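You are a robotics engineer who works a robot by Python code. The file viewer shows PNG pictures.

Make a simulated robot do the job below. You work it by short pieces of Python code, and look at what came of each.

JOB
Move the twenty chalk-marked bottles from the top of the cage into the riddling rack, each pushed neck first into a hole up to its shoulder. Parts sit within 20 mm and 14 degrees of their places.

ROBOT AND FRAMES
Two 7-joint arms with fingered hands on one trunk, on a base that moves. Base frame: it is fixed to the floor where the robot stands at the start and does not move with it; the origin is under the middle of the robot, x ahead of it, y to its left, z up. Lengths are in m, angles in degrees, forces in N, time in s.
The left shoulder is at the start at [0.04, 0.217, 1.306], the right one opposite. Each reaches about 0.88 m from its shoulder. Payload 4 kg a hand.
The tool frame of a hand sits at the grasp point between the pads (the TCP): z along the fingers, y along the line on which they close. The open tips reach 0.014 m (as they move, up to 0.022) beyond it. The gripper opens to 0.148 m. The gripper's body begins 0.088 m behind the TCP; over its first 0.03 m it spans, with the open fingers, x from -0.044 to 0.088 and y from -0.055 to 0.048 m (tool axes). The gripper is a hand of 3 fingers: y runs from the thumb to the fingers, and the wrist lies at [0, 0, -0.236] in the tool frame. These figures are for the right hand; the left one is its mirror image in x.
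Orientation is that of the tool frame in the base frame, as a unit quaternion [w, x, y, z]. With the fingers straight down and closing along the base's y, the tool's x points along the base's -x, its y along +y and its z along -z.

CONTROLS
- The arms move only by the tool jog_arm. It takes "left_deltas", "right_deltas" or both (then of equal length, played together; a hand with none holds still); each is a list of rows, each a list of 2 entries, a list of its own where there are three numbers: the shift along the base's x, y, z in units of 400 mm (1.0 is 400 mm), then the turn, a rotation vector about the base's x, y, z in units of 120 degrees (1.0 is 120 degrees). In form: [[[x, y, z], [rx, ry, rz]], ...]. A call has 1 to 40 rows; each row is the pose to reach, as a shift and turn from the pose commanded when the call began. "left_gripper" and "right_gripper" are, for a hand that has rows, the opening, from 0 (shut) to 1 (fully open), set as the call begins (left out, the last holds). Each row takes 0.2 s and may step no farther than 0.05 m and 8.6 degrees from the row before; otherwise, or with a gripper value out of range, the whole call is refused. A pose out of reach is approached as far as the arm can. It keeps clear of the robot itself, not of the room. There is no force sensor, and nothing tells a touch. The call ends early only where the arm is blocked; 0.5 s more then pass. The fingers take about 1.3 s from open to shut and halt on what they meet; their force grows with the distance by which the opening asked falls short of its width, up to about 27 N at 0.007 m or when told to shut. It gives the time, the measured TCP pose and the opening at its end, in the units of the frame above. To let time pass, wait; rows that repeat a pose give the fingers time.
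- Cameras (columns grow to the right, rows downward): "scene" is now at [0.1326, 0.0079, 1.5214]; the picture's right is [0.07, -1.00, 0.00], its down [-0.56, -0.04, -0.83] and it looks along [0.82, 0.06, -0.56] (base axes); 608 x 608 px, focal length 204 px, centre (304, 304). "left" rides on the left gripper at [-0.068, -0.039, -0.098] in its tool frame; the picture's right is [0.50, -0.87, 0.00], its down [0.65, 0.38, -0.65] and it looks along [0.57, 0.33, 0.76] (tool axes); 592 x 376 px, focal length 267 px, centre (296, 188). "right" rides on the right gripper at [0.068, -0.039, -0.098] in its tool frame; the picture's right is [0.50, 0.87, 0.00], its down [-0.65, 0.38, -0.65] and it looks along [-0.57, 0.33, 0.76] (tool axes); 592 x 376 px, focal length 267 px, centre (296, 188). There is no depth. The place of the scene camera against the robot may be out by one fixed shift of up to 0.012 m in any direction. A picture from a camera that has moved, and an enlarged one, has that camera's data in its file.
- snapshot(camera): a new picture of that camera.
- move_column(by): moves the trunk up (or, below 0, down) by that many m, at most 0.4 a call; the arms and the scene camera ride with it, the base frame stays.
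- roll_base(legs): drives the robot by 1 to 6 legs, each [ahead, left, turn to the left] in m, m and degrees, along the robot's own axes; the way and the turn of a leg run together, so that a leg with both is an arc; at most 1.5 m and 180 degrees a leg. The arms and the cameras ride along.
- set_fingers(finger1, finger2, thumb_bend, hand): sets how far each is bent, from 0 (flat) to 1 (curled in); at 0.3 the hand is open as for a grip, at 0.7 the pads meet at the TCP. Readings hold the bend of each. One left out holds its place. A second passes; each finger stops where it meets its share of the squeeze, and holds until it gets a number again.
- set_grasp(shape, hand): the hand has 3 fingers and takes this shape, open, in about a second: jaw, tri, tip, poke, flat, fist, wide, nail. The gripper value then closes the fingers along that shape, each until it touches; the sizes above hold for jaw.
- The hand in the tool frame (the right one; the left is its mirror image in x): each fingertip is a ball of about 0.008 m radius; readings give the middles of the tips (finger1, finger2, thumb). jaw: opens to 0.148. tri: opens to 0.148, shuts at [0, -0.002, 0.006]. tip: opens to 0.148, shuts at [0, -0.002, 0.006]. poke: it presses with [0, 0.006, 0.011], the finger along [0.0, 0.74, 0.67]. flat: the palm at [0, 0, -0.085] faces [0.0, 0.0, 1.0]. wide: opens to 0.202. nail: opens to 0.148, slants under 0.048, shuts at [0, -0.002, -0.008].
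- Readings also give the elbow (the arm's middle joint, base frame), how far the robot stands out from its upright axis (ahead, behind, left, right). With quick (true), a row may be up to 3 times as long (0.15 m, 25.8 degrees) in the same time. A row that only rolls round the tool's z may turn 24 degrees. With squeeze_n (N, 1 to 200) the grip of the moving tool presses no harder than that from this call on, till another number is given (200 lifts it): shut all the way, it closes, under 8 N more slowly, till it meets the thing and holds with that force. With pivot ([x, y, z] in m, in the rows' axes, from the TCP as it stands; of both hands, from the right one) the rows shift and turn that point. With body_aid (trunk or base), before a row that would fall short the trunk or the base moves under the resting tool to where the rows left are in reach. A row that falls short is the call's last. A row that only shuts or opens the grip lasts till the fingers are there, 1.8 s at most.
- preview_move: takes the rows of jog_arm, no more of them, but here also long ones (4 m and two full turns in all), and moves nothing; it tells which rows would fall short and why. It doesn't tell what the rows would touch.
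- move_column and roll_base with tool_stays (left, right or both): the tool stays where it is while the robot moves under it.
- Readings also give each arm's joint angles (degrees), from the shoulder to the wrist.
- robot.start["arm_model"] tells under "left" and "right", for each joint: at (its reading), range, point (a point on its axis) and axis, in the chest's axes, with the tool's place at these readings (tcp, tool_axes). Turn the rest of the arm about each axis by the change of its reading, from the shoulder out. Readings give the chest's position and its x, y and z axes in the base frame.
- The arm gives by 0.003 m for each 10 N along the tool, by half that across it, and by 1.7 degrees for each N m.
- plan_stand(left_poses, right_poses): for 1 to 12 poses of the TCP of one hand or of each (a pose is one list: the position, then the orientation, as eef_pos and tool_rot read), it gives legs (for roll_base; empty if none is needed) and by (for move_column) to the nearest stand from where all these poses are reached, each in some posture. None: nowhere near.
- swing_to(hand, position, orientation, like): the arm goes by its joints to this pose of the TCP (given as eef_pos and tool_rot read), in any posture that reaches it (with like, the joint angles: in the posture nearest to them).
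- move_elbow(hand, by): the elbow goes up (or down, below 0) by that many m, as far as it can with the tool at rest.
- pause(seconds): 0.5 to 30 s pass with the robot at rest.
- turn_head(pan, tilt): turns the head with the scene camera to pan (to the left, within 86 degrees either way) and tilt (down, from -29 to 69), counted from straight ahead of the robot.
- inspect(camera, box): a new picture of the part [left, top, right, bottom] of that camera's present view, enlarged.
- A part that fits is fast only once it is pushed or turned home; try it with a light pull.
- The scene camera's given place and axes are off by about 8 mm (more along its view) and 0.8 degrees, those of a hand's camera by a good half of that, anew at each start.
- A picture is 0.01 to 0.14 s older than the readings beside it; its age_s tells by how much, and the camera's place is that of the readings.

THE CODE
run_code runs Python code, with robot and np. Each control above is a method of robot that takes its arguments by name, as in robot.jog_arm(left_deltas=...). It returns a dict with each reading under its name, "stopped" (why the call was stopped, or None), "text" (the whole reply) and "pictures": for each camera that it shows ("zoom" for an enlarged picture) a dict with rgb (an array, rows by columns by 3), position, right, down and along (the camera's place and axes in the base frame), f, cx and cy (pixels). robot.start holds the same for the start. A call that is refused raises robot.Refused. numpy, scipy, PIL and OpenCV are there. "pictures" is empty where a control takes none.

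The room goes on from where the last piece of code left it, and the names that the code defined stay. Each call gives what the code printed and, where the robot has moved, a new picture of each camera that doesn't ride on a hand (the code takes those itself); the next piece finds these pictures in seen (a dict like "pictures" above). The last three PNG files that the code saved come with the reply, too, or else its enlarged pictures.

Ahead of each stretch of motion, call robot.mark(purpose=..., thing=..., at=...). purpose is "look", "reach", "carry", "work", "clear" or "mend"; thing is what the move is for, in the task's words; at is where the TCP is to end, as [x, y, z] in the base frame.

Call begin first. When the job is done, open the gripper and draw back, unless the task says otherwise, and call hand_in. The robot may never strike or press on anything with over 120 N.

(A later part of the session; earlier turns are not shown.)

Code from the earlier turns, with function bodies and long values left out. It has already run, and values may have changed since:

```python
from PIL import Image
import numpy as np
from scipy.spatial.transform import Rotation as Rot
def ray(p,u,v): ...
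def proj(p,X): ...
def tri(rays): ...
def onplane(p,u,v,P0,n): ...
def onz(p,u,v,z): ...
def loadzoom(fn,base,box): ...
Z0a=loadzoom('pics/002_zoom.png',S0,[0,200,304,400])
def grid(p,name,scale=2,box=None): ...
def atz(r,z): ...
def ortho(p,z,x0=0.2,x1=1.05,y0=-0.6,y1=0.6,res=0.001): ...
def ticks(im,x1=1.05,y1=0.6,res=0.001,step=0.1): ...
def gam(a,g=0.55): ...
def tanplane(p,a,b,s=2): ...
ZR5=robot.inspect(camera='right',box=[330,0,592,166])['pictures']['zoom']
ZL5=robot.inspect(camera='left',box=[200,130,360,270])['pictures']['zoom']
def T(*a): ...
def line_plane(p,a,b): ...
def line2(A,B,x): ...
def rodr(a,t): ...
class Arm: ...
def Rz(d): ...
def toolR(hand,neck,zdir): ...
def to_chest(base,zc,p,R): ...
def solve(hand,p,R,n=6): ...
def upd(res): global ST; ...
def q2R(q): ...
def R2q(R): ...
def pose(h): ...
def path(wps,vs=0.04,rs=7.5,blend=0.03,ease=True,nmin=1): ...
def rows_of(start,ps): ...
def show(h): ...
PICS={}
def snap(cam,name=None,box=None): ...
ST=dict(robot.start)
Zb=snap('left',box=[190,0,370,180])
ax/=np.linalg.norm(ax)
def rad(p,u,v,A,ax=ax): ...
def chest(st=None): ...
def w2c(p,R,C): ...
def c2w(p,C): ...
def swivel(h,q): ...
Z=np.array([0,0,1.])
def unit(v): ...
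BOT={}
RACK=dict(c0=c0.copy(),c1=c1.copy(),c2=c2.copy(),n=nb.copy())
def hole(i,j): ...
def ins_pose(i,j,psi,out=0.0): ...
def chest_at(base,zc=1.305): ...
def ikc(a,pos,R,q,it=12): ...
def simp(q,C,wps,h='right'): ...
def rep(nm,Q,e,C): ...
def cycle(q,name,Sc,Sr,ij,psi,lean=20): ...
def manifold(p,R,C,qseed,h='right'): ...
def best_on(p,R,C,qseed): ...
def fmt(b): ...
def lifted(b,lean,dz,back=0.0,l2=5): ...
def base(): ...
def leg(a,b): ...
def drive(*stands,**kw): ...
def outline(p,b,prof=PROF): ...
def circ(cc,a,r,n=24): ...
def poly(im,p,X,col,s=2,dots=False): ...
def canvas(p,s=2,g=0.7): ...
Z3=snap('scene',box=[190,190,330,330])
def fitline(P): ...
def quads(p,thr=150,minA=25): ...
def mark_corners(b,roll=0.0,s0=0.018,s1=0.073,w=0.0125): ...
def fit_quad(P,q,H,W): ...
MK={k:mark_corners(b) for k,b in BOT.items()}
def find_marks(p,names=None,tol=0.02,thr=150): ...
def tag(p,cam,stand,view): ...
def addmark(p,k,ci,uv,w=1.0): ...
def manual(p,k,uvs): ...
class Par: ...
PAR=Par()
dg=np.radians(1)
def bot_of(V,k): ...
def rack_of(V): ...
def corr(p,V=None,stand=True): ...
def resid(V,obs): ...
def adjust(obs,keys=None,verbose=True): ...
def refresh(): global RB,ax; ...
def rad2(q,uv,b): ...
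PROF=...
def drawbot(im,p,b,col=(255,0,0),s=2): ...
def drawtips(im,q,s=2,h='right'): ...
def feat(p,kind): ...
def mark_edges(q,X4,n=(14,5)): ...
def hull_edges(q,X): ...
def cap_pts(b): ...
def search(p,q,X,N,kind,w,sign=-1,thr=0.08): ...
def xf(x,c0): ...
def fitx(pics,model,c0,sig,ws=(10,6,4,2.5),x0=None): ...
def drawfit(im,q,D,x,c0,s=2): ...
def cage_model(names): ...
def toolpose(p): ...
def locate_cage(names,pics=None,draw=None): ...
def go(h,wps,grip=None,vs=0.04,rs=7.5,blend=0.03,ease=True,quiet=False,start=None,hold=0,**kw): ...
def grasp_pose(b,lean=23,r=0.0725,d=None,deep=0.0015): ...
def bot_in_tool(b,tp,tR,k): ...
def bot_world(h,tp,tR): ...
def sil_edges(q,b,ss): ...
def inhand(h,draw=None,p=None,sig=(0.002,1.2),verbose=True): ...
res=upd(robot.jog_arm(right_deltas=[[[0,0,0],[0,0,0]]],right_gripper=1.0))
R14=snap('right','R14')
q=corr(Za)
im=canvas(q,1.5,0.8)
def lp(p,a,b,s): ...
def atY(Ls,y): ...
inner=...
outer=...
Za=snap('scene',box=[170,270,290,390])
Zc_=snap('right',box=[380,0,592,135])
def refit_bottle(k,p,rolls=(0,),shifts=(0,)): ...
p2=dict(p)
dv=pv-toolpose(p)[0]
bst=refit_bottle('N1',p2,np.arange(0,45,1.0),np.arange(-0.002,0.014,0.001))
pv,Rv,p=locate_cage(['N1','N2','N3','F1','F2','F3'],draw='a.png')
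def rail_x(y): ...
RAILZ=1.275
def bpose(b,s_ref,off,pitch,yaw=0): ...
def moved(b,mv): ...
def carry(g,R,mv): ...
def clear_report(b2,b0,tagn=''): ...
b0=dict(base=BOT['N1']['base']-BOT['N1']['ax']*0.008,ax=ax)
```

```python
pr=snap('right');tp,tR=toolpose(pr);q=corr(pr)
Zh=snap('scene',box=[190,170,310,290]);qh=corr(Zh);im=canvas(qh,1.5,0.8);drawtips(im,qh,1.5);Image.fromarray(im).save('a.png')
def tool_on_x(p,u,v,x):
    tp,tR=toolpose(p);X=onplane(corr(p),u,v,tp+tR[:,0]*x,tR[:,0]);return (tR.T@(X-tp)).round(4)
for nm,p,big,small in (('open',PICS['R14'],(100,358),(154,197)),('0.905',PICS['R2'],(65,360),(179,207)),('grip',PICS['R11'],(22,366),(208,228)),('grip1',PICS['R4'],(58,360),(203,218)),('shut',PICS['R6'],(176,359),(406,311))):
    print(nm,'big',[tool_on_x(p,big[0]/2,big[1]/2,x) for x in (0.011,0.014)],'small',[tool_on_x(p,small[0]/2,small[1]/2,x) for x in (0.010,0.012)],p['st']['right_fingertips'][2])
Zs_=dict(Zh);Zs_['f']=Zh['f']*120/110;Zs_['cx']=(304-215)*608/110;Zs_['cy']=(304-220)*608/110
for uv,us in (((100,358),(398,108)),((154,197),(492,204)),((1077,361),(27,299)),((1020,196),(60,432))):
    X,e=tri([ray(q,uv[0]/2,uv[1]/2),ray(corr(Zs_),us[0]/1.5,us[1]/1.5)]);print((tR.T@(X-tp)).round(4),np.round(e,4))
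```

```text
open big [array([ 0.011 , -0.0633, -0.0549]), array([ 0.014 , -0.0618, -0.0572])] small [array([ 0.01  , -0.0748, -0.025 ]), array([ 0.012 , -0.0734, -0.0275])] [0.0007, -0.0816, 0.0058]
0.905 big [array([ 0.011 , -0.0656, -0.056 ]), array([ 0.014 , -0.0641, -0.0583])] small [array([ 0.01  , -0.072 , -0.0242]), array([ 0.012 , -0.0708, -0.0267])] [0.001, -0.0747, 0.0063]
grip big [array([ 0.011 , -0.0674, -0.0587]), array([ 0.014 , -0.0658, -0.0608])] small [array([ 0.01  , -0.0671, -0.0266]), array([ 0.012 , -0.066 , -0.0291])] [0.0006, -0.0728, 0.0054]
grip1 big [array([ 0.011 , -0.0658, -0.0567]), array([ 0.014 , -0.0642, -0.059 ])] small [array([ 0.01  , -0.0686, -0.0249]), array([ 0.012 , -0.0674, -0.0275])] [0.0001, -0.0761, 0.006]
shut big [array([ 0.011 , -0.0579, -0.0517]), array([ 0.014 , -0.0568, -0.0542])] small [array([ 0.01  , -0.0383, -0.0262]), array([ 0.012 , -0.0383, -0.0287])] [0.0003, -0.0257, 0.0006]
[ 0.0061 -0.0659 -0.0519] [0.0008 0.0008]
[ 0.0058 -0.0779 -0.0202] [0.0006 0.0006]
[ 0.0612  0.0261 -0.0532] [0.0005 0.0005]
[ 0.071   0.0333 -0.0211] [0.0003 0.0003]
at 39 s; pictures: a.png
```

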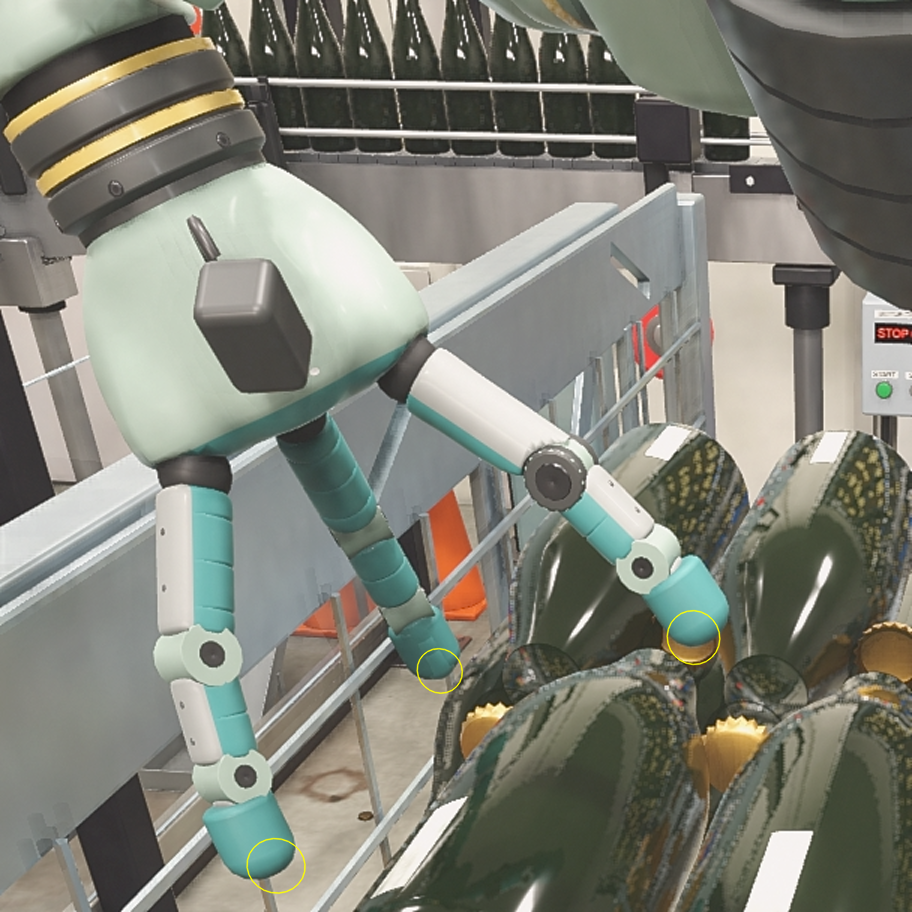

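```python
ss=np.linspace(0,0.315,400);rr=np.interp(ss,PROF[:,0],PROF[:,1]);print('solid CoM',(ss*rr**2).sum()/(rr**2).sum())
DG=0.110
b=BOT['N1'];g,Rg=grasp_pose(b);f=np.cross(Z,b['ax']);print(g)
robot.mark(purpose='mend',thing='chalk-marked bottle 1, gripped anew',at=g.round(3).tolist())
res=go('right',[(g+Z*0.03+f*0.0045,Rg),(g,Rg)],grip=0.865,vs=0.016,blend=0.012,start=(pv,Rv))
pv,Rv,p=locate_cage(['N1','N2','N3','F1','F2','F3'])
print('axis in tool',Rv.T@(b['base']+b['ax']*DG-pv))
res=upd(robot.jog_arm(right_deltas=[[[0,0,0],[0,0,0]]]*4,right_gripper=0.55));show('right');print(res['right_fingertips'])
pv,Rv,p=locate_cage(['N1','N2','N3','F1','F2','F3'],draw='a.png')
H0=bot_in_tool(b,pv,Rv,'N1');H1,_=inhand(H0,p=p)
```

```text
solid CoM 0.11464673702951066
[0.462  0.4875 1.2638]
right t 41.2 p [0.4619 0.4891 1.2644] q [0.002, -0.011, 0.981, -0.196] w 0.1269 bend [0.36, 0.36, 0.36] J [119.2, 22.7, -124.3, 60.6, -113.4, 137.7, 114.5] elbow [0.3783, 0.3078, 1.488] base [-0.1041, 0.2494, 50.1] chest z 1.3326
  rows 6 err mm [-0.1  1.6  0.6] deg [ 0.4   0.03 -0.43] tips [[0.0617, 0.0353, 0.0063], [-0.062, 0.0362, 0.0055], [-0.0007, -0.0742, 0.0045]]
cage shift mm [ 0.9  1.6 -2.8] [-0.01 -0.11 -0.06] sd [0.2 0.2 0.5] n 58 | tool seen [0.4605 0.4875 1.2666] cam-given [0.4615 0.489  1.2639] read [0.4619 0.4891 1.2644]
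axis in tool [-0.0016 -0.0205  0.0025]
right t 43.5 p [0.4607 0.4895 1.2635] q [0.005, -0.011, 0.98, -0.197] w 0.0839 bend [0.53, 0.53, 0.41] J [119.1, 22.9, -124.1, 61.3, -113.6, 137.2, 115.4] elbow [0.3806, 0.3049, 1.4877] base [-0.1041, 0.2495, 50.1] chest z 1.3326
[[0.031, 0.0251, 0.0053], [-0.0308, 0.0261, 0.0054], [-0.0009, -0.072, 0.0042]]
cage shift mm [ 1.6  0.9 -2.5] [-0.04 -0.   -0.  ] sd [0.3 0.2 0.4] n 58 | tool seen [0.4606 0.4876 1.2652] cam-given [0.4622 0.4885 1.2627] read [0.4607 0.4895 1.2635]
in hand: moved mm [-0.1 -0.4  0.5] deg [0.33 0.2  0.25] centre [-0.0017 -0.0215  0.0017] tip [-0.2067 -0.0208  0.0032] n [39, 10]
at 44 s; pictures: scene, a.png
```

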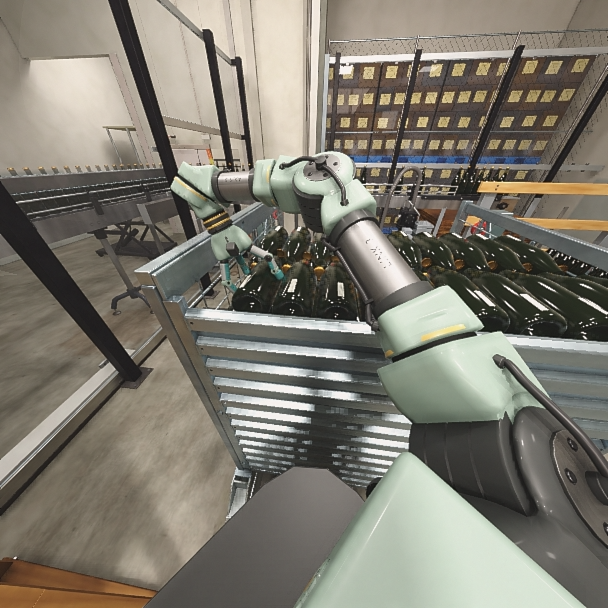

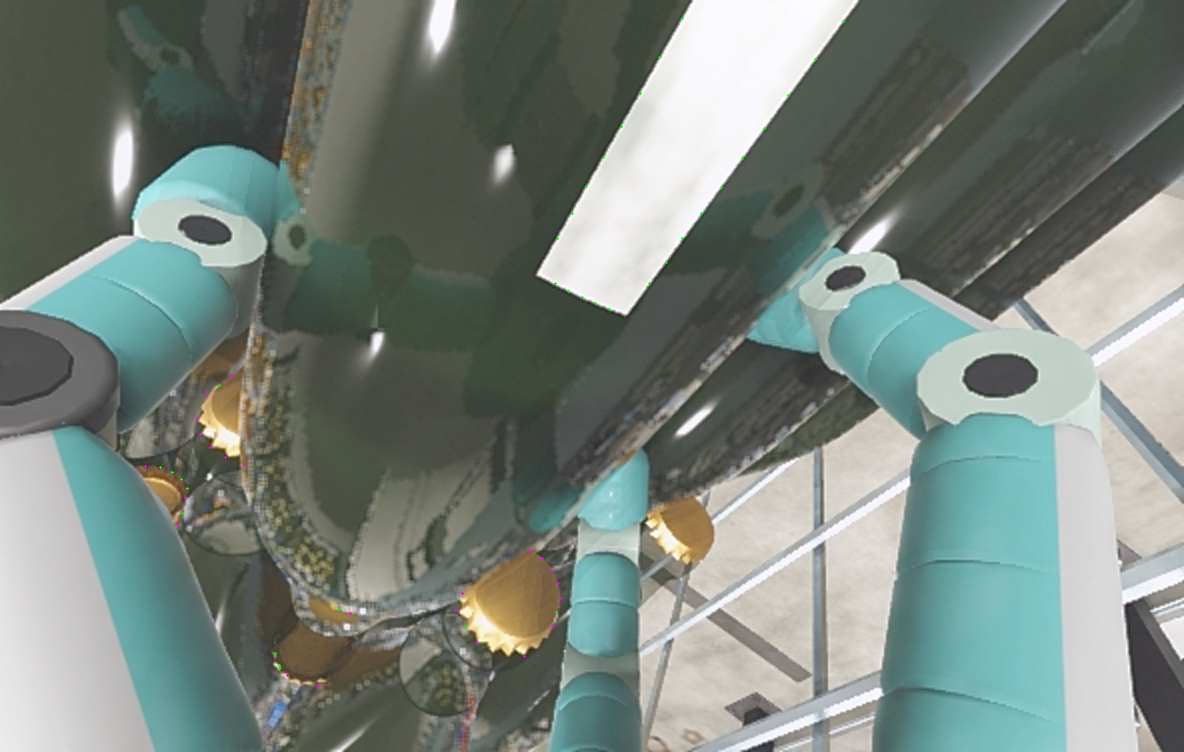

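```python
def send(ps,start,grip=None,hold=0,quiet=False,**kw):
    rows=[[[0,0,0],[0,0,0]]]*hold+rows_of(start,ps);a=dict(right_deltas=rows)
    if grip is not None:a['right_gripper']=grip
    res=upd(robot.jog_arm(**a,**kw));p,R=pose('right')
    if not quiet:
        print('t',ST['clock'],'p',p,'err mm',((p-ps[-1][0])*1000).round(1),'deg',np.degrees(Rot.from_matrix(R@ps[-1][1].T).as_rotvec()).round(1),'J',np.round(ST['right_joint angles']).astype(int),'elbow z',ST['right_elbow'][2],'w',ST['right_gripper_width'],'bend',ST['right_bend'],'tips',(np.array(res['right_fingertips'])*1000).round().astype(int).tolist())
    return res
robot.mark(purpose='carry',thing='chalk-marked bottle 1 to the riddling rack',at=(hole(3,4)+RACK['n']*0.125).round(3).tolist())
a=b['ax'];st=(pv,Rv)
res=send([(pv+Z*dz-a*dx,Rv) for dx,dz in ((0.001,0.003),(0.003,0.008),(0.005,0.014),(0.006,0.018),(0.006,0.020))],st)
H2,p=inhand(H1,'a.png')
```

```text
t 46.0 p [0.4533 0.4939 1.2905] err mm [-1.3  6.5  5.3] deg [-0.1 -0.5  0.2] J [ 122   21 -126   60 -113  140  112] elbow z 1.5064 w 0.0792 bend [0.54, 0.54, 0.44] tips [[29, 27, 5], [-29, 26, 5], [0, -59, 6]]
in hand: moved mm [-0.2 -0.4 -0.4] deg [ 0.   -0.52  0.54] centre [-0.0019 -0.022   0.0013] tip [-0.2069 -0.0232  0.0009] n [4]
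at 46 s; pictures: scene, a.png
```

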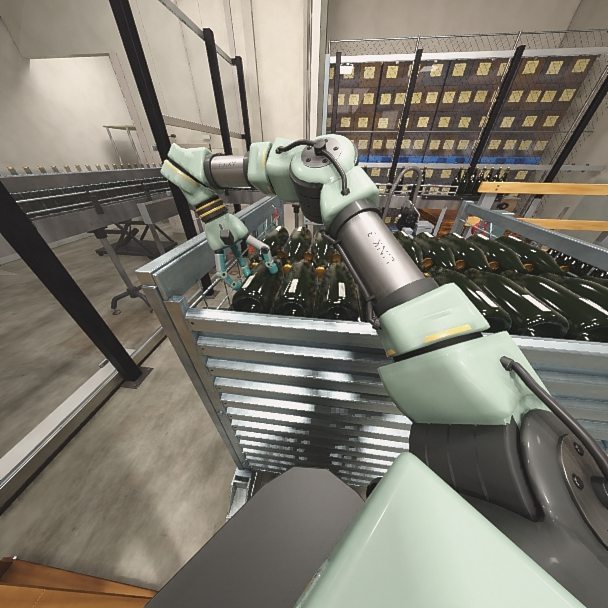

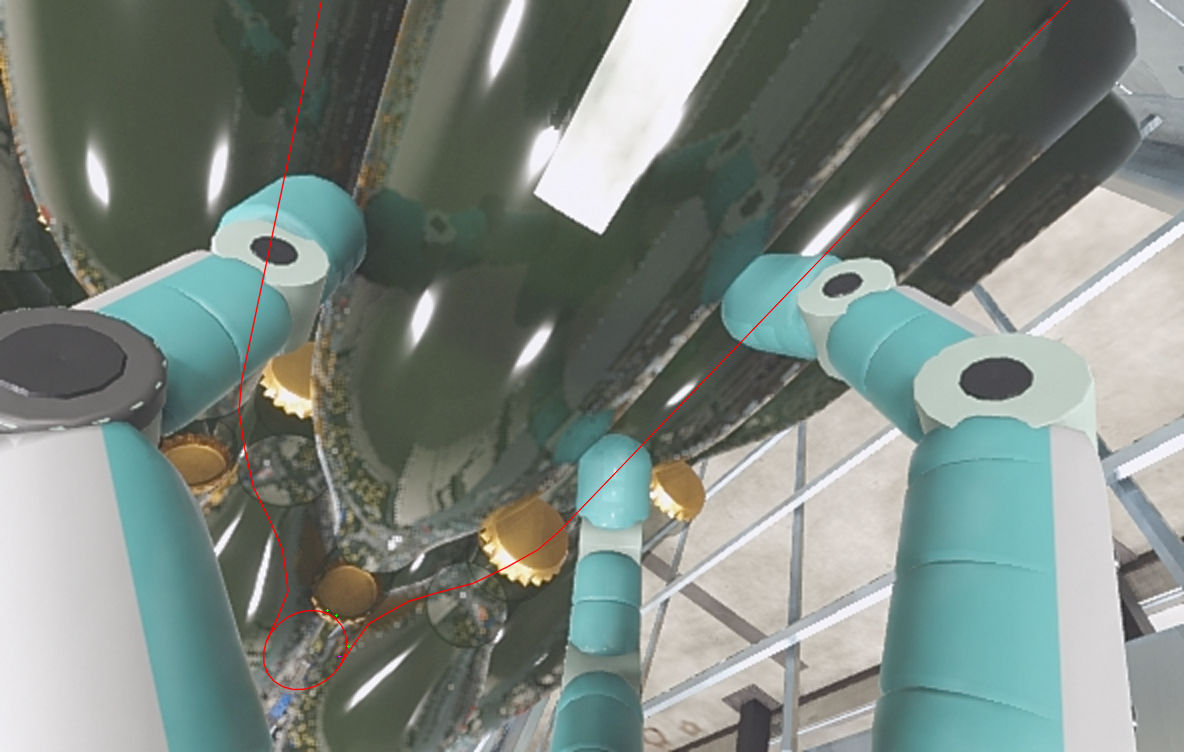

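```python
robot.mark(purpose='mend',thing='chalk-marked bottle 1, gripped anew',at=g.round(3).tolist())
res=upd(robot.jog_arm(right_deltas=[[[0,0,0.004/0.4],[0,0,0]]]*3,right_gripper=0.865));show('right');print(res['right_fingertips'])
pv,Rv,p=locate_cage(['N2','N3','F1','F2','F3'])
p2=dict(p);p2['position']=np.array(p['position'])+pv-toolpose(p)[0]
bst=refit_bottle('N1',p2,np.arange(-15,16,1.0),np.arange(-0.010,0.006,0.001));print(bst)
q=corr(p2);im=canvas(q)
for k in ('N1','N2','F1','F2'): drawbot(im,q,BOT[k])
poly(im,q,np.vstack([MK['N1'],MK['N1'][:1]]),(0,0,255))
Image.fromarray(im).save('a.png')
```

```text
right t 48.4 p [0.4572 0.4884 1.2855] q [0.004, -0.009, 0.98, -0.199] w 0.1281 bend [0.35, 0.35, 0.35] J [121.7, 21.2, -126.2, 59.5, -113.0, 140.3, 112.0] elbow [0.3708, 0.31, 1.5049] base [-0.1041, 0.2495, 50.1] chest z 1.3343
[[0.0622, 0.0358, 0.0064], [-0.0621, 0.0371, 0.0068], [0.0002, -0.0719, 0.006]]
cage shift mm [-0.7  1.4  0.6] [ 0.04  0.03 -0.04] sd [1.1 0.7 0.8] n 39 | tool seen [0.456  0.4882 1.2864] cam-given [0.4552 0.4896 1.2869] read [0.4572 0.4884 1.2855]
(np.float64(32.07499999999998), np.float64(-10.0), np.float64(-0.0050000000000000044))
at 48 s; pictures: scene, a.png
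```

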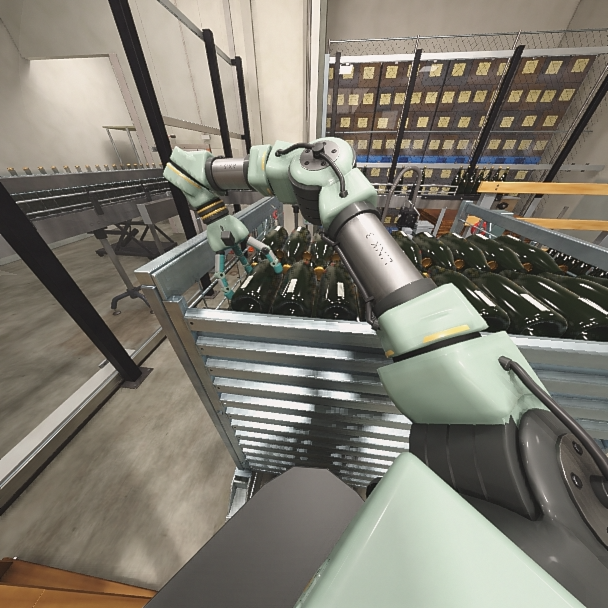

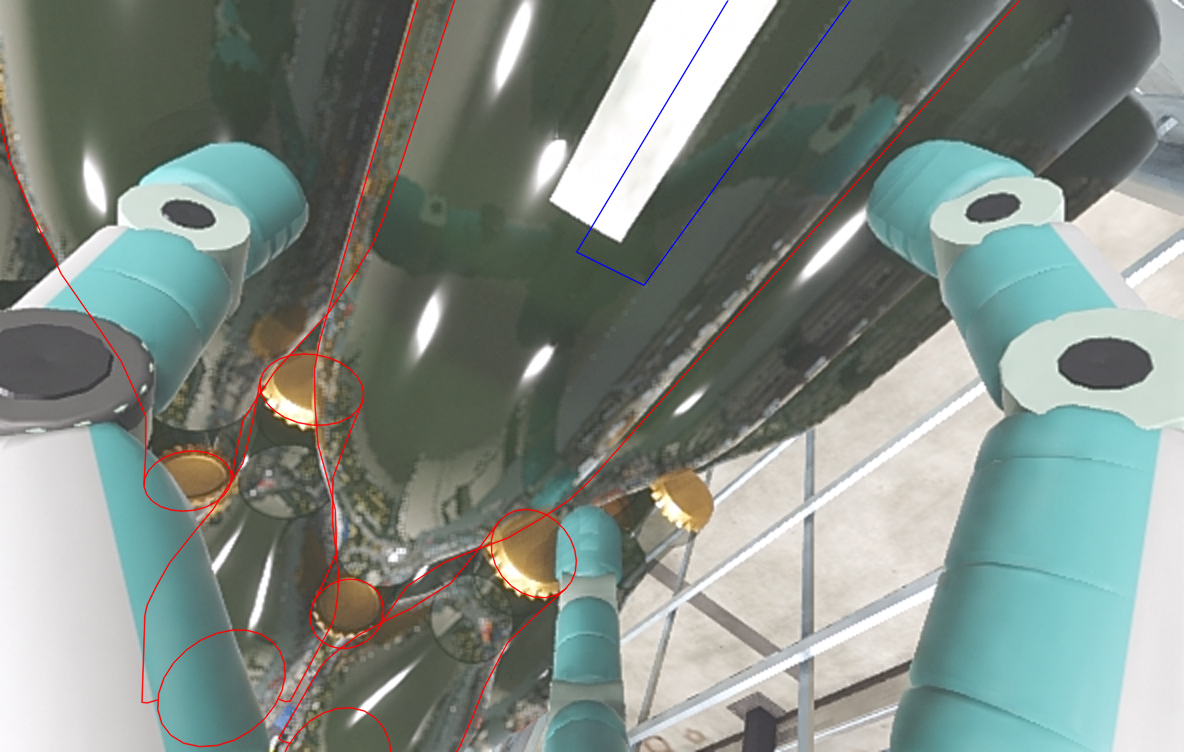

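```python
PAR.v['N1']=PAR.v['N1']+np.array([bst[2],0,0,bst[1]*dg]);refresh()
pv,Rv,p=locate_cage(['N1','N2','N3','F1','F2','F3'])
DG=0.112
b=BOT['N1'];g,Rg=grasp_pose(b,lean=24,r=0.0705)
res=go('right',[(g,Rg)],grip=0.845,vs=0.009,start=(pv,Rv))
pv,Rv,p=locate_cage(['N1','N2','N3','F1','F2','F3'])
print('axis in tool',Rv.T@(b['base']+b['ax']*DG-pv))
res=upd(robot.set_fingers(hand='right',finger1=0.44,finger2=0.44,thumb_bend=0.7));show('right');print(res['right_fingertips'])
pv,Rv,p=locate_cage(['N1','N2','N3','F1','F2','F3'],draw='a.png')
res=upd(robot.pause(seconds=0.5));show('right');print(res['right_fingertips'])
pv,Rv,p=locate_cage(['N1','N2','N3','F1','F2','F3'],draw='a.png')
H0=bot_in_tool(b,pv,Rv,'N1');H1,_=inhand(H0,p=p)
Za=snap('scene',box=[225,245,305,325]);q=corr(Za);im=canvas(q,1.5,0.8);drawtips(im,q,1.5);Image.fromarray(im).save('b.png')
```

```text
cage shift mm [-0.2  1.6 -0.3] [ 0.02 -0.05 -0.11] sd [0.2 0.2 0.6] n 79 | tool seen [0.4553 0.4881 1.2871] cam-given [0.4552 0.4896 1.2869] read [0.4572 0.4884 1.2855]
right t 49.7 p [0.4588 0.4874 1.2669] q [0.003, -0.013, 0.978, -0.206] w 0.1242 bend [0.36, 0.36, 0.37] J [119.6, 22.1, -125.4, 60.8, -113.3, 138.4, 113.8] elbow [0.3744, 0.3087, 1.4904] base [-0.1041, 0.2495, 50.1] chest z 1.3331
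  rows 4 err mm [-0.3  2.4  3.4] deg [ 0.21 -0.02 -0.18] tips [[0.0614, 0.0356, 0.0064], [-0.061, 0.0351, 0.0065], [0.0002, -0.0714, 0.0064]]
cage shift mm [ 1.3  2.  -2.6] [ 0.02 -0.02 -0.05] sd [0.2 0.2 0.5] n 61 | tool seen [0.4582 0.4852 1.2676] cam-given [0.4596 0.4872 1.265 ] read [0.4588 0.4874 1.2669]
axis in tool [-0.0008 -0.018   0.0029]
right t 51.0 p [0.46   0.4855 1.2653] q [0.004, -0.011, 0.978, -0.21] w 0.0993 bend [0.4, 0.43, 0.41] J [119.6, 21.9, -126.0, 60.5, -113.4, 138.8, 113.5] elbow [0.3766, 0.3115, 1.49] base [-0.1041, 0.2494, 50.1] chest z 1.3333
[[0.0557, 0.032, 0.0055], [-0.0504, 0.0289, 0.0059], [0.0006, -0.0684, 0.0067]]
cage shift mm [ 1.7  0.5 -1.3] [ 0.06 -0.03  0.07] sd [0.2 0.2 0.5] n 54 | tool seen [0.4595 0.4838 1.2669] cam-given [0.4613 0.4845 1.2657] read [0.46   0.4855 1.2653]
right t 51.5 p [0.4603 0.4842 1.2652] q [0.005, -0.012, 0.978, -0.209] w 0.0969 bend [0.41, 0.42, 0.41] J [119.6, 22.0, -125.8, 60.8, -113.4, 138.6, 113.6] elbow [0.3753, 0.3103, 1.49] base [-0.1041, 0.2495, 50.1] chest z 1.3338
[[0.0525, 0.0313, 0.005], [-0.051, 0.0302, 0.0058], [-0.0003, -0.066, 0.0069]]
cage shift mm [ 0.9  0.7 -1.5] [ 0.05 -0.04  0.07] sd [0.2 0.2 0.5] n 52 | tool seen [0.4591 0.4836 1.2672] cam-given [0.4601 0.4844 1.2657] read [0.4603 0.4842 1.2652]
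in hand: moved mm [-0.5  0.1  0.2] deg [-0.01 -0.38  0.06] centre [-0.0006 -0.0165  0.0022] tip [-0.2036 -0.0154  0.0012] n [23, 13]
at 52 s; pictures: scene, a.png, b.png
```

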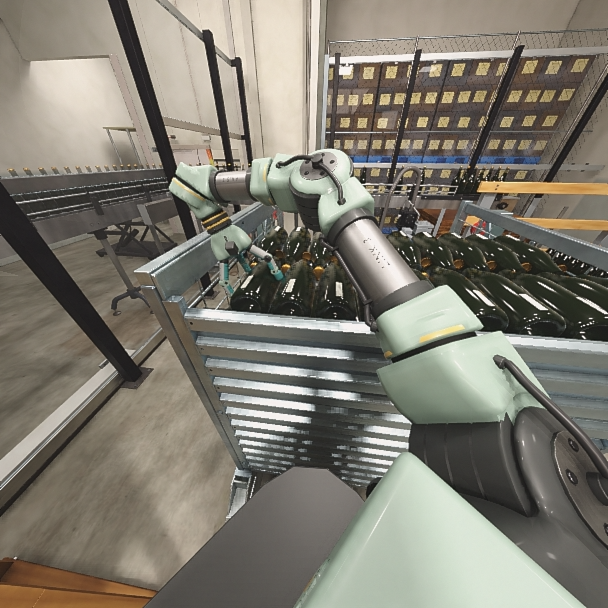

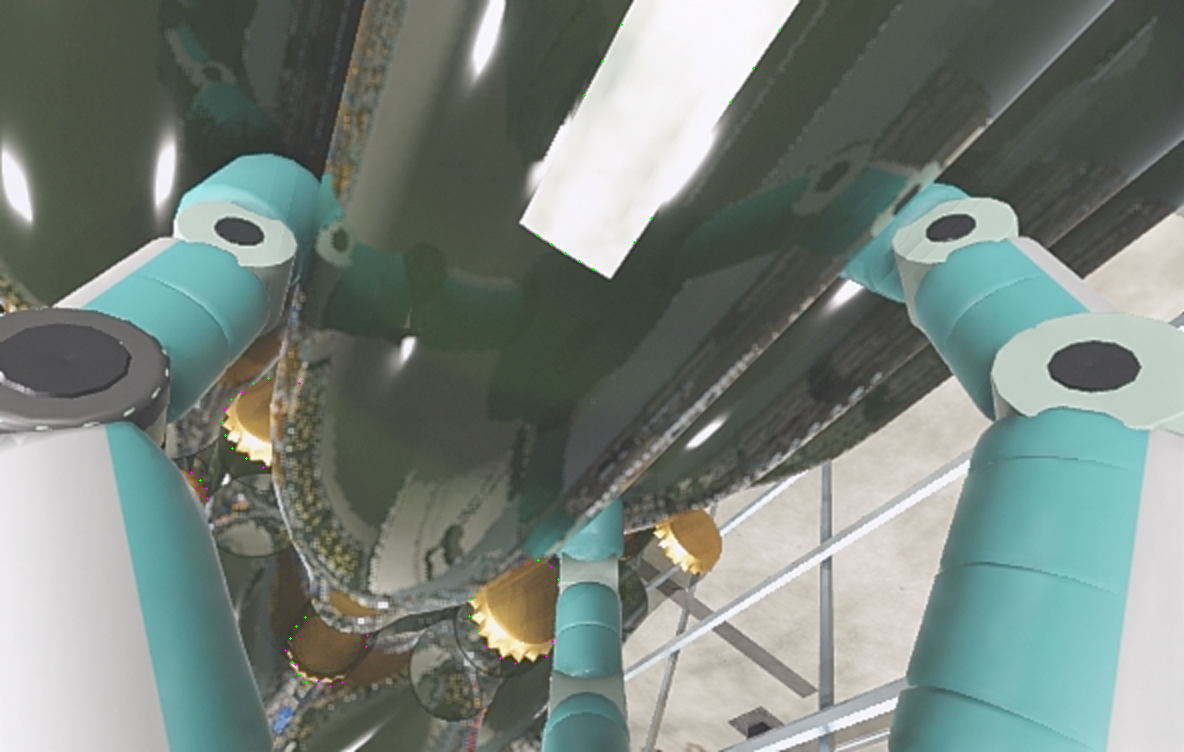

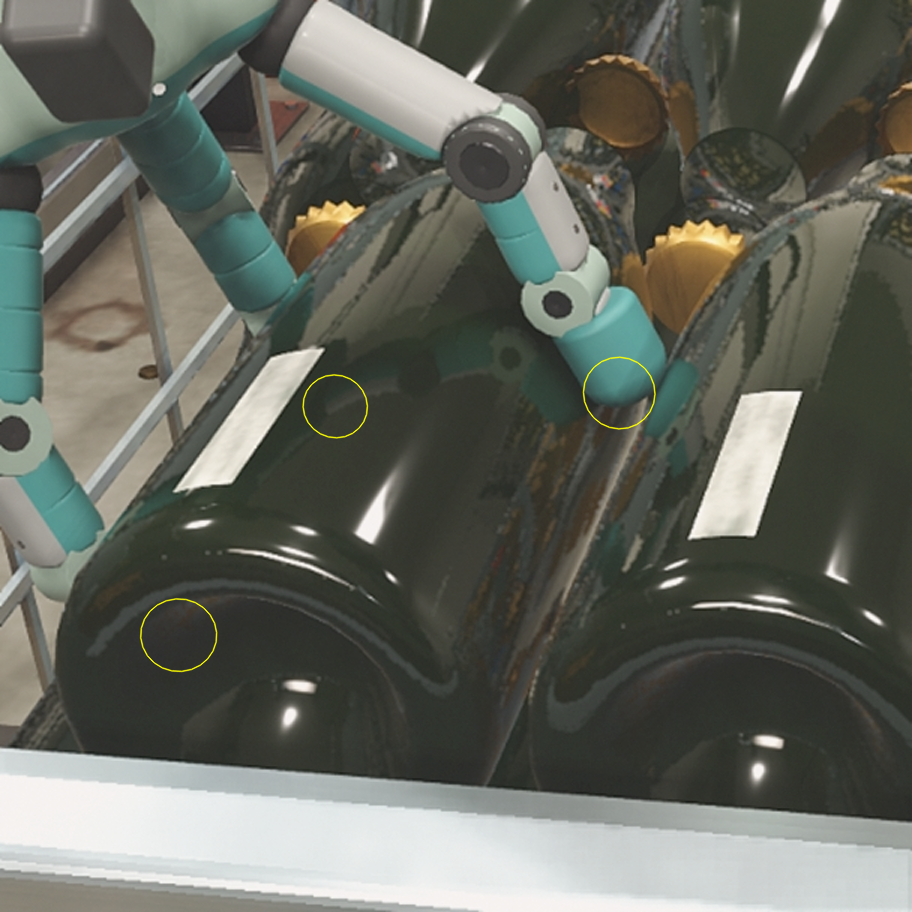

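```python
robot.mark(purpose='carry',thing='chalk-marked bottle 1 to the riddling rack',at=(hole(3,4)+RACK['n']*0.125).round(3).tolist())
st=(pv,Rv)
res=send([(pv+Z*dz,Rv) for dz in (0.003,0.008,0.014,0.018,0.020)],st)
H2,p=inhand(H1,'a.png')
Za=snap('scene',box=[225,240,305,320]);q=corr(Za);im=canvas(q,1.5,0.8);drawtips(im,q,1.5);Image.fromarray(im).save('b.png')
```

```text
t 53.2 p [0.4606 0.488  1.2814] err mm [ 1.5  4.4 -5.8] deg [0.3 0.1 0. ] J [ 122   21 -127   60 -113  140  111] elbow z 1.4988 w 0.0894 bend [0.45, 0.43, 0.46] tips [[45, 33, 4], [-50, 29, 6], [0, -61, 9]]
in hand: moved mm [ 0.7 -0.4  1.8] deg [-0.57  1.52 -1.47] centre [ 0.    -0.017  0.004] tip [-0.2028 -0.0106  0.0084] n [12, 8]
at 53 s; pictures: scene, a.png, b.png
```

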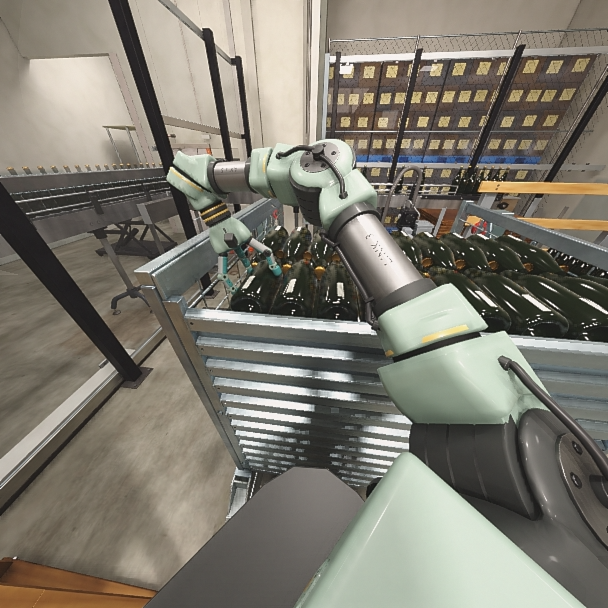

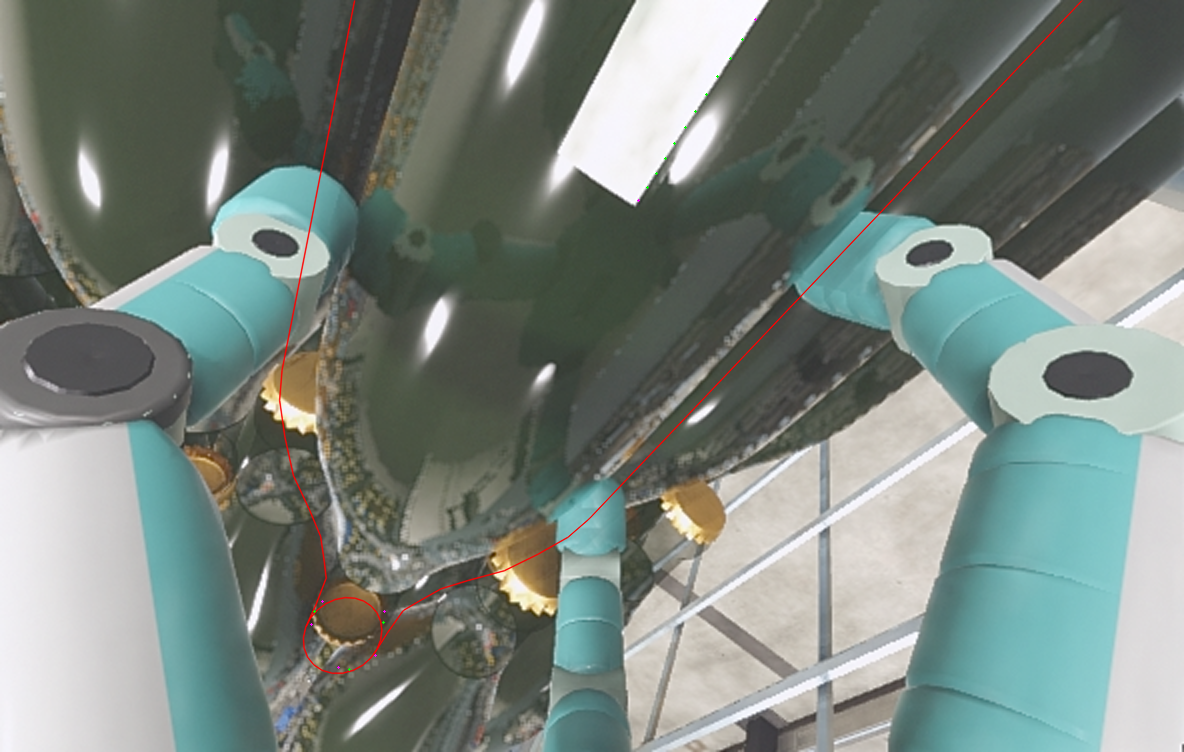

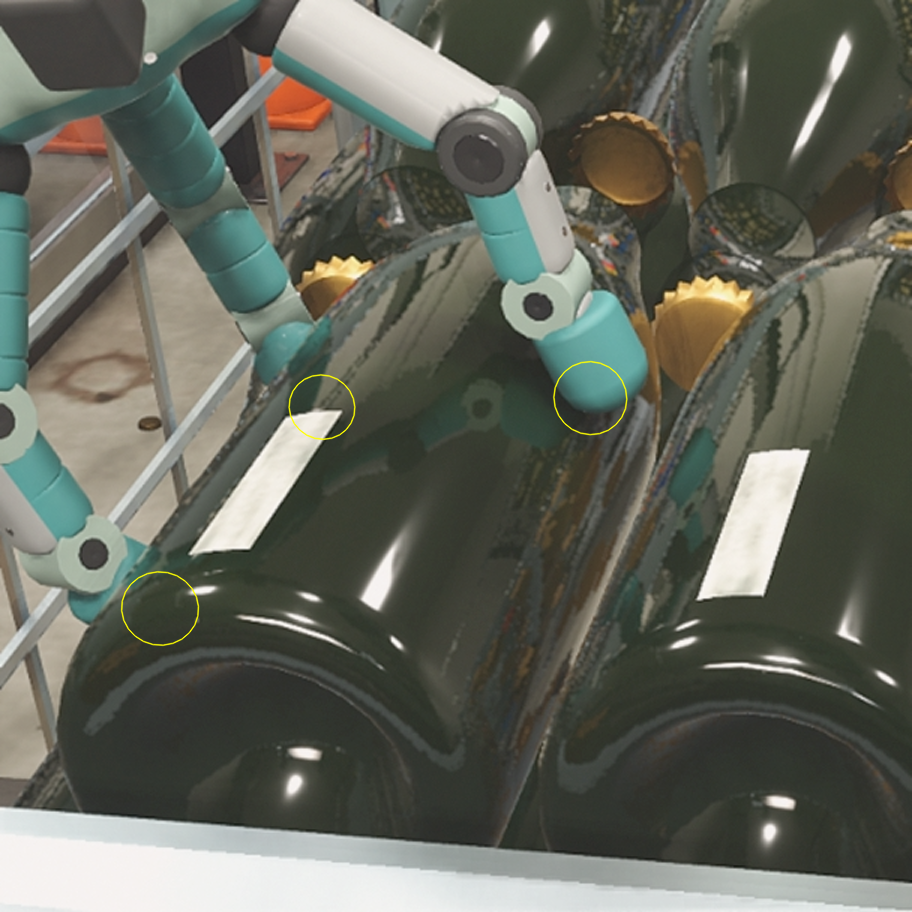

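```python
def hand_at(b,s,l,h,lean,r):
    """tool pose that puts the middle of the thumb's rounded end at (s along, l to the free side, h up) of bottle b"""
    a=b['ax'];f=unit(np.cross(Z,a));la=np.radians(lean);R=toolR('right',a,-(np.cos(la)*Z+np.sin(la)*f))
    return b['base']+a*s+f*l+Z*h-R@np.array([0,-r-0.003,-0.0015]),R
def g_of(r): return (r-0.008)/0.074
b=BOT['N1'];ph,Rh=hand_at(b,0.17,-0.046,0.065,0,0.078)
robot.mark(purpose='mend',thing='chalk-marked bottle 1, gripped anew by way of the shoulder gap',at=hand_at(b,0.113,-0.0455,-0.018,0,0.078)[0].round(3).tolist())
p,R=pose('right')
res=go('right',[(p+Z*0.04,R),(ph,Rh)],grip=g_of(0.078),vs=0.025,hold=1)
pv,Rv,p=locate_cage(['N2','N3','F1','F2','F3'])
p2=dict(p);p2['position']=np.array(p['position'])+pv-toolpose(p)[0]
q=corr(p2);im=canvas(q)
for k in ('N1','N2','F1','F2'): drawbot(im,q,BOT[k])
Image.fromarray(im).save('a.png')
Za=snap('scene',box=[215,215,325,325]);q=corr(Za);im=canvas(q,1.5,0.8);drawbot(im,q,BOT['N1'],s=1.5);drawbot(im,q,BOT['N2'],s=1.5);Image.fromarray(im).save('b.png')
```

```text
right t 56.3 p [0.5168 0.503  1.339 ] q [0.003, -0.016, 1.0, -0.001] w 0.1393 bend [0.32, 0.32, 0.33] J [123.6, 30.7, -114.7, 53.7, -109.0, 127.3, 112.7] elbow [0.3938, 0.2539, 1.5058] base [-0.1041, 0.2495, 50.1] chest z 1.3336
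  rows 7 err mm [ 0.2 -1.3  3.3] deg [-0.11 -0.35  0.13] tips [[0.0685, 0.0395, 0.0062], [-0.068, 0.0395, 0.006], [0.0003, -0.078, 0.0056]]
cage shift mm [-2.8 -1.7  0. ] [ 0.01  0.01 -0.13] sd [0.6 0.7 1.1] n 58 | tool seen [0.5179 0.5034 1.3381] cam-given [0.5151 0.5016 1.3382] read [0.5168 0.503  1.339 ]
at 56 s; pictures: scene, a.png, b.png
```

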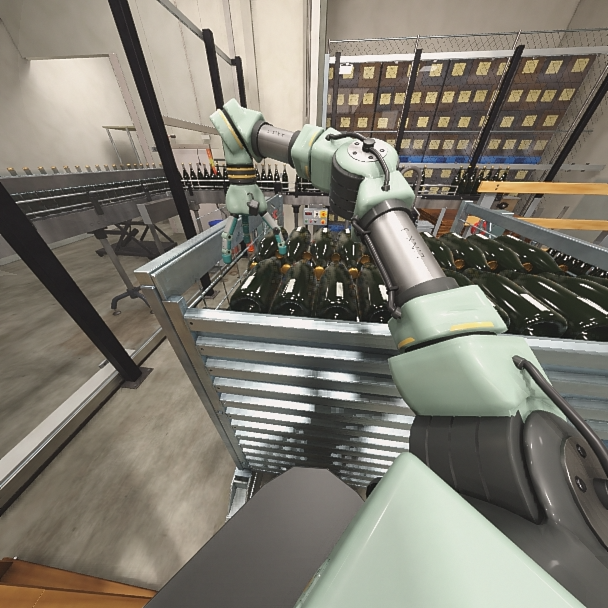

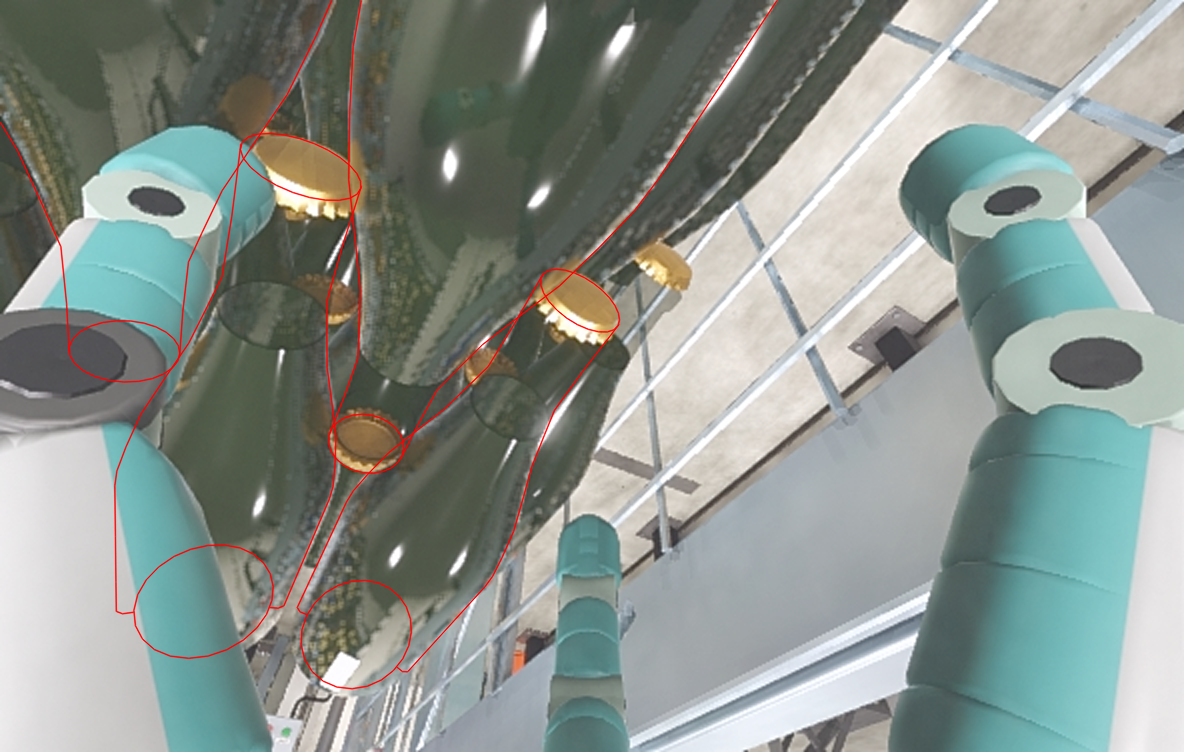

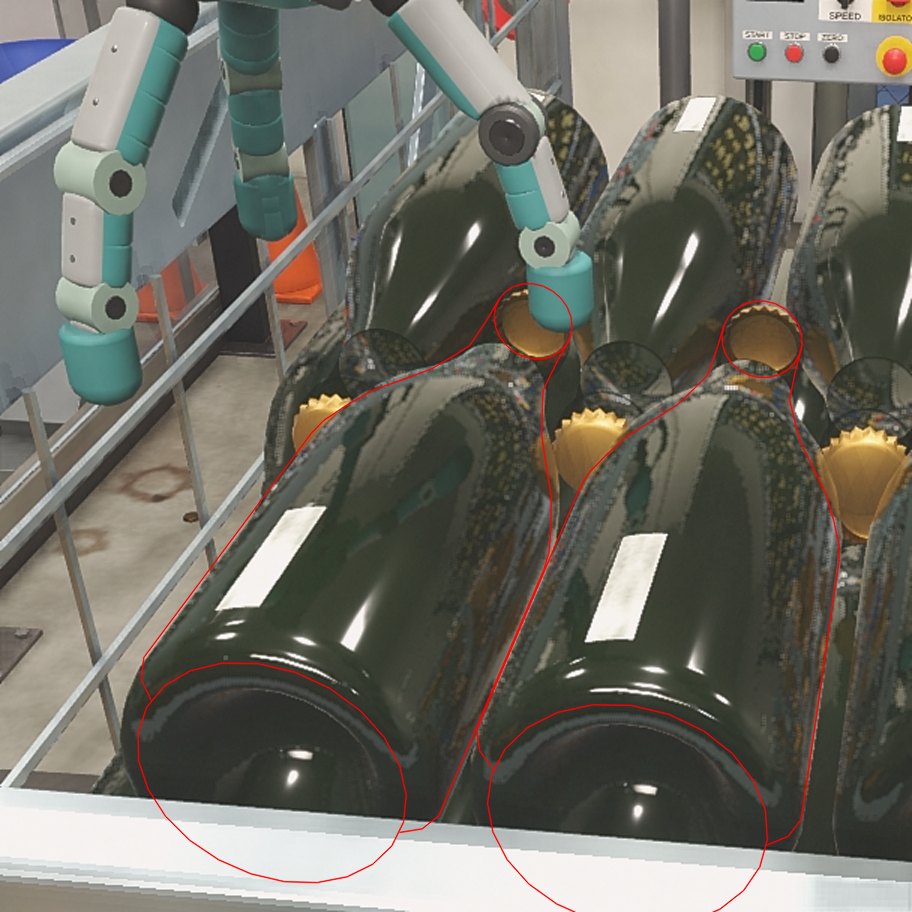

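```python
P1=hand_at(b,0.179,-0.0465,0.025,-1,0.078);P2=hand_at(b,0.179,-0.0465,-0.016,-1,0.078)
res=go('right',[P1,P2],vs=0.018,blend=0.01,start=(pv,Rv))
pv,Rv,p=locate_cage(['N2','N3','F1','F2','F3'],draw='a.png');print('target',P2[0])
Za=snap('scene',box=[225,235,305,315]);q=corr(Za);im=canvas(q,1.5,0.8);Image.fromarray(im).save('b.png')
```

```text
right t 58.0 p [0.5236 0.5019 1.2543] q [0.0, -0.017, 1.0, 0.008] w 0.1397 bend [0.32, 0.32, 0.32] J [115.2, 37.1, -109.1, 64.4, -109.3, 116.1, 124.6] elbow [0.4238, 0.2361, 1.4572] base [-0.1041, 0.2494, 50.1] chest z 1.3347
  rows 6 err mm [-2.  -2.2 -1.8] deg [-0.08 -0.02  0.24] tips [[0.0685, 0.0395, 0.0062], [-0.068, 0.0395, 0.006], [-0.0005, -0.08, 0.0051]]
cage shift mm [ 0.7 -1.5 -0. ] [-0.01 -0.   -0.  ] sd [1.  0.8 0.9] n 11 | tool seen [0.5229 0.5015 1.2557] cam-given [0.5236 0.5    1.2557] read [0.5236 0.5019 1.2543]
target [0.5256 0.5041 1.2561]
at 58 s; pictures: scene, a.png, b.png
```

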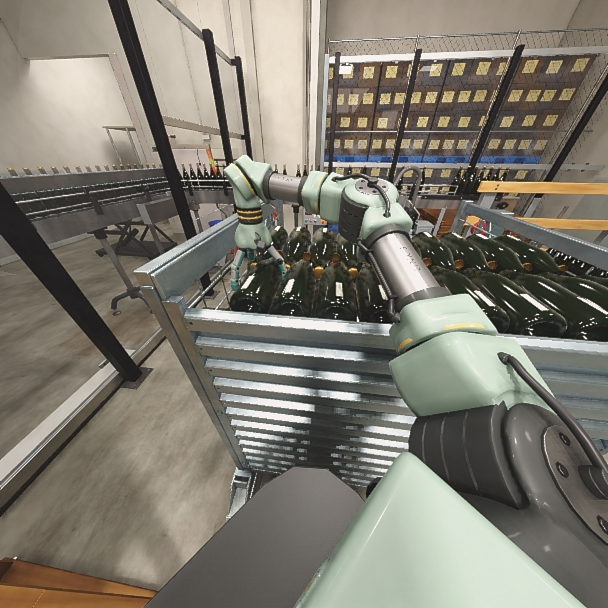

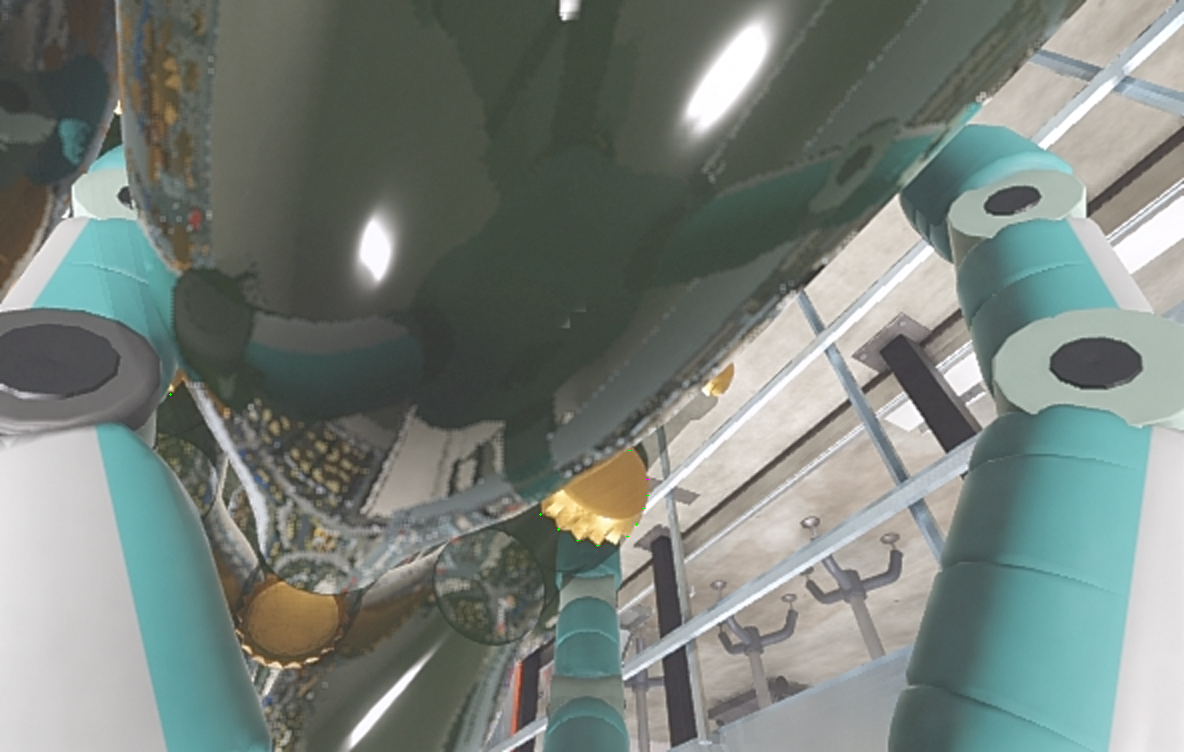

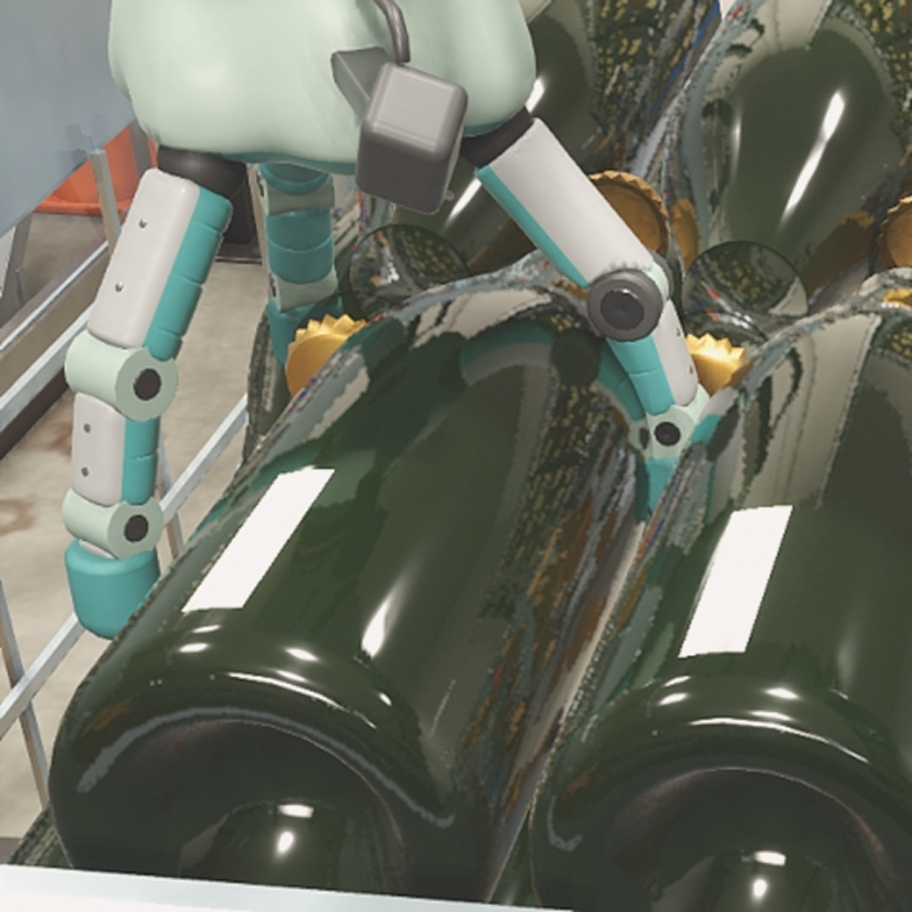

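```python
P3=hand_at(b,0.160,-0.0462,-0.006,-3,0.078);P4=hand_at(b,0.100,-0.0455,-0.006,-3,0.078)
res=go('right',[P3,P4],vs=0.014,blend=0.01,start=P2)
p=snap('right');q=corr(p);im=canvas(q)
for k in ('N1','N2','F1','F2'): drawbot(im,q,BOT[k])
Image.fromarray(im).save('a.png')
Za=snap('scene',box=[225,240,315,330]);q=corr(Za);im=canvas(q,1.5,0.8);drawbot(im,q,BOT['N1'],s=1.5);drawbot(im,q,BOT['N2'],s=1.5);Image.fromarray(im).save('b.png')
```

```text
STOPPED: stopped in row 7 (right hand): the arm was blocked; the commanded pose is now the measured one
right t 61.0 p [0.485  0.4971 1.2691] q [0.009, -0.084, 0.996, 0.028] w 0.1391 bend [0.32, 0.32, 0.32] J [116.7, 41.1, -104.1, 78.3, -110.8, 116.0, 127.8] elbow [0.4284, 0.2075, 1.461] base [-0.1011, 0.252, 50.4] chest z 1.3342
  rows 7 err mm [38.4 -5.6  0.2] deg [ 0.24 -1.28  7.9 ] tips [[0.0685, 0.0395, 0.0062], [-0.068, 0.0395, 0.006], [-0.0006, -0.0757, 0.0062]]
at 61 s; pictures: scene, a.png, b.png
```

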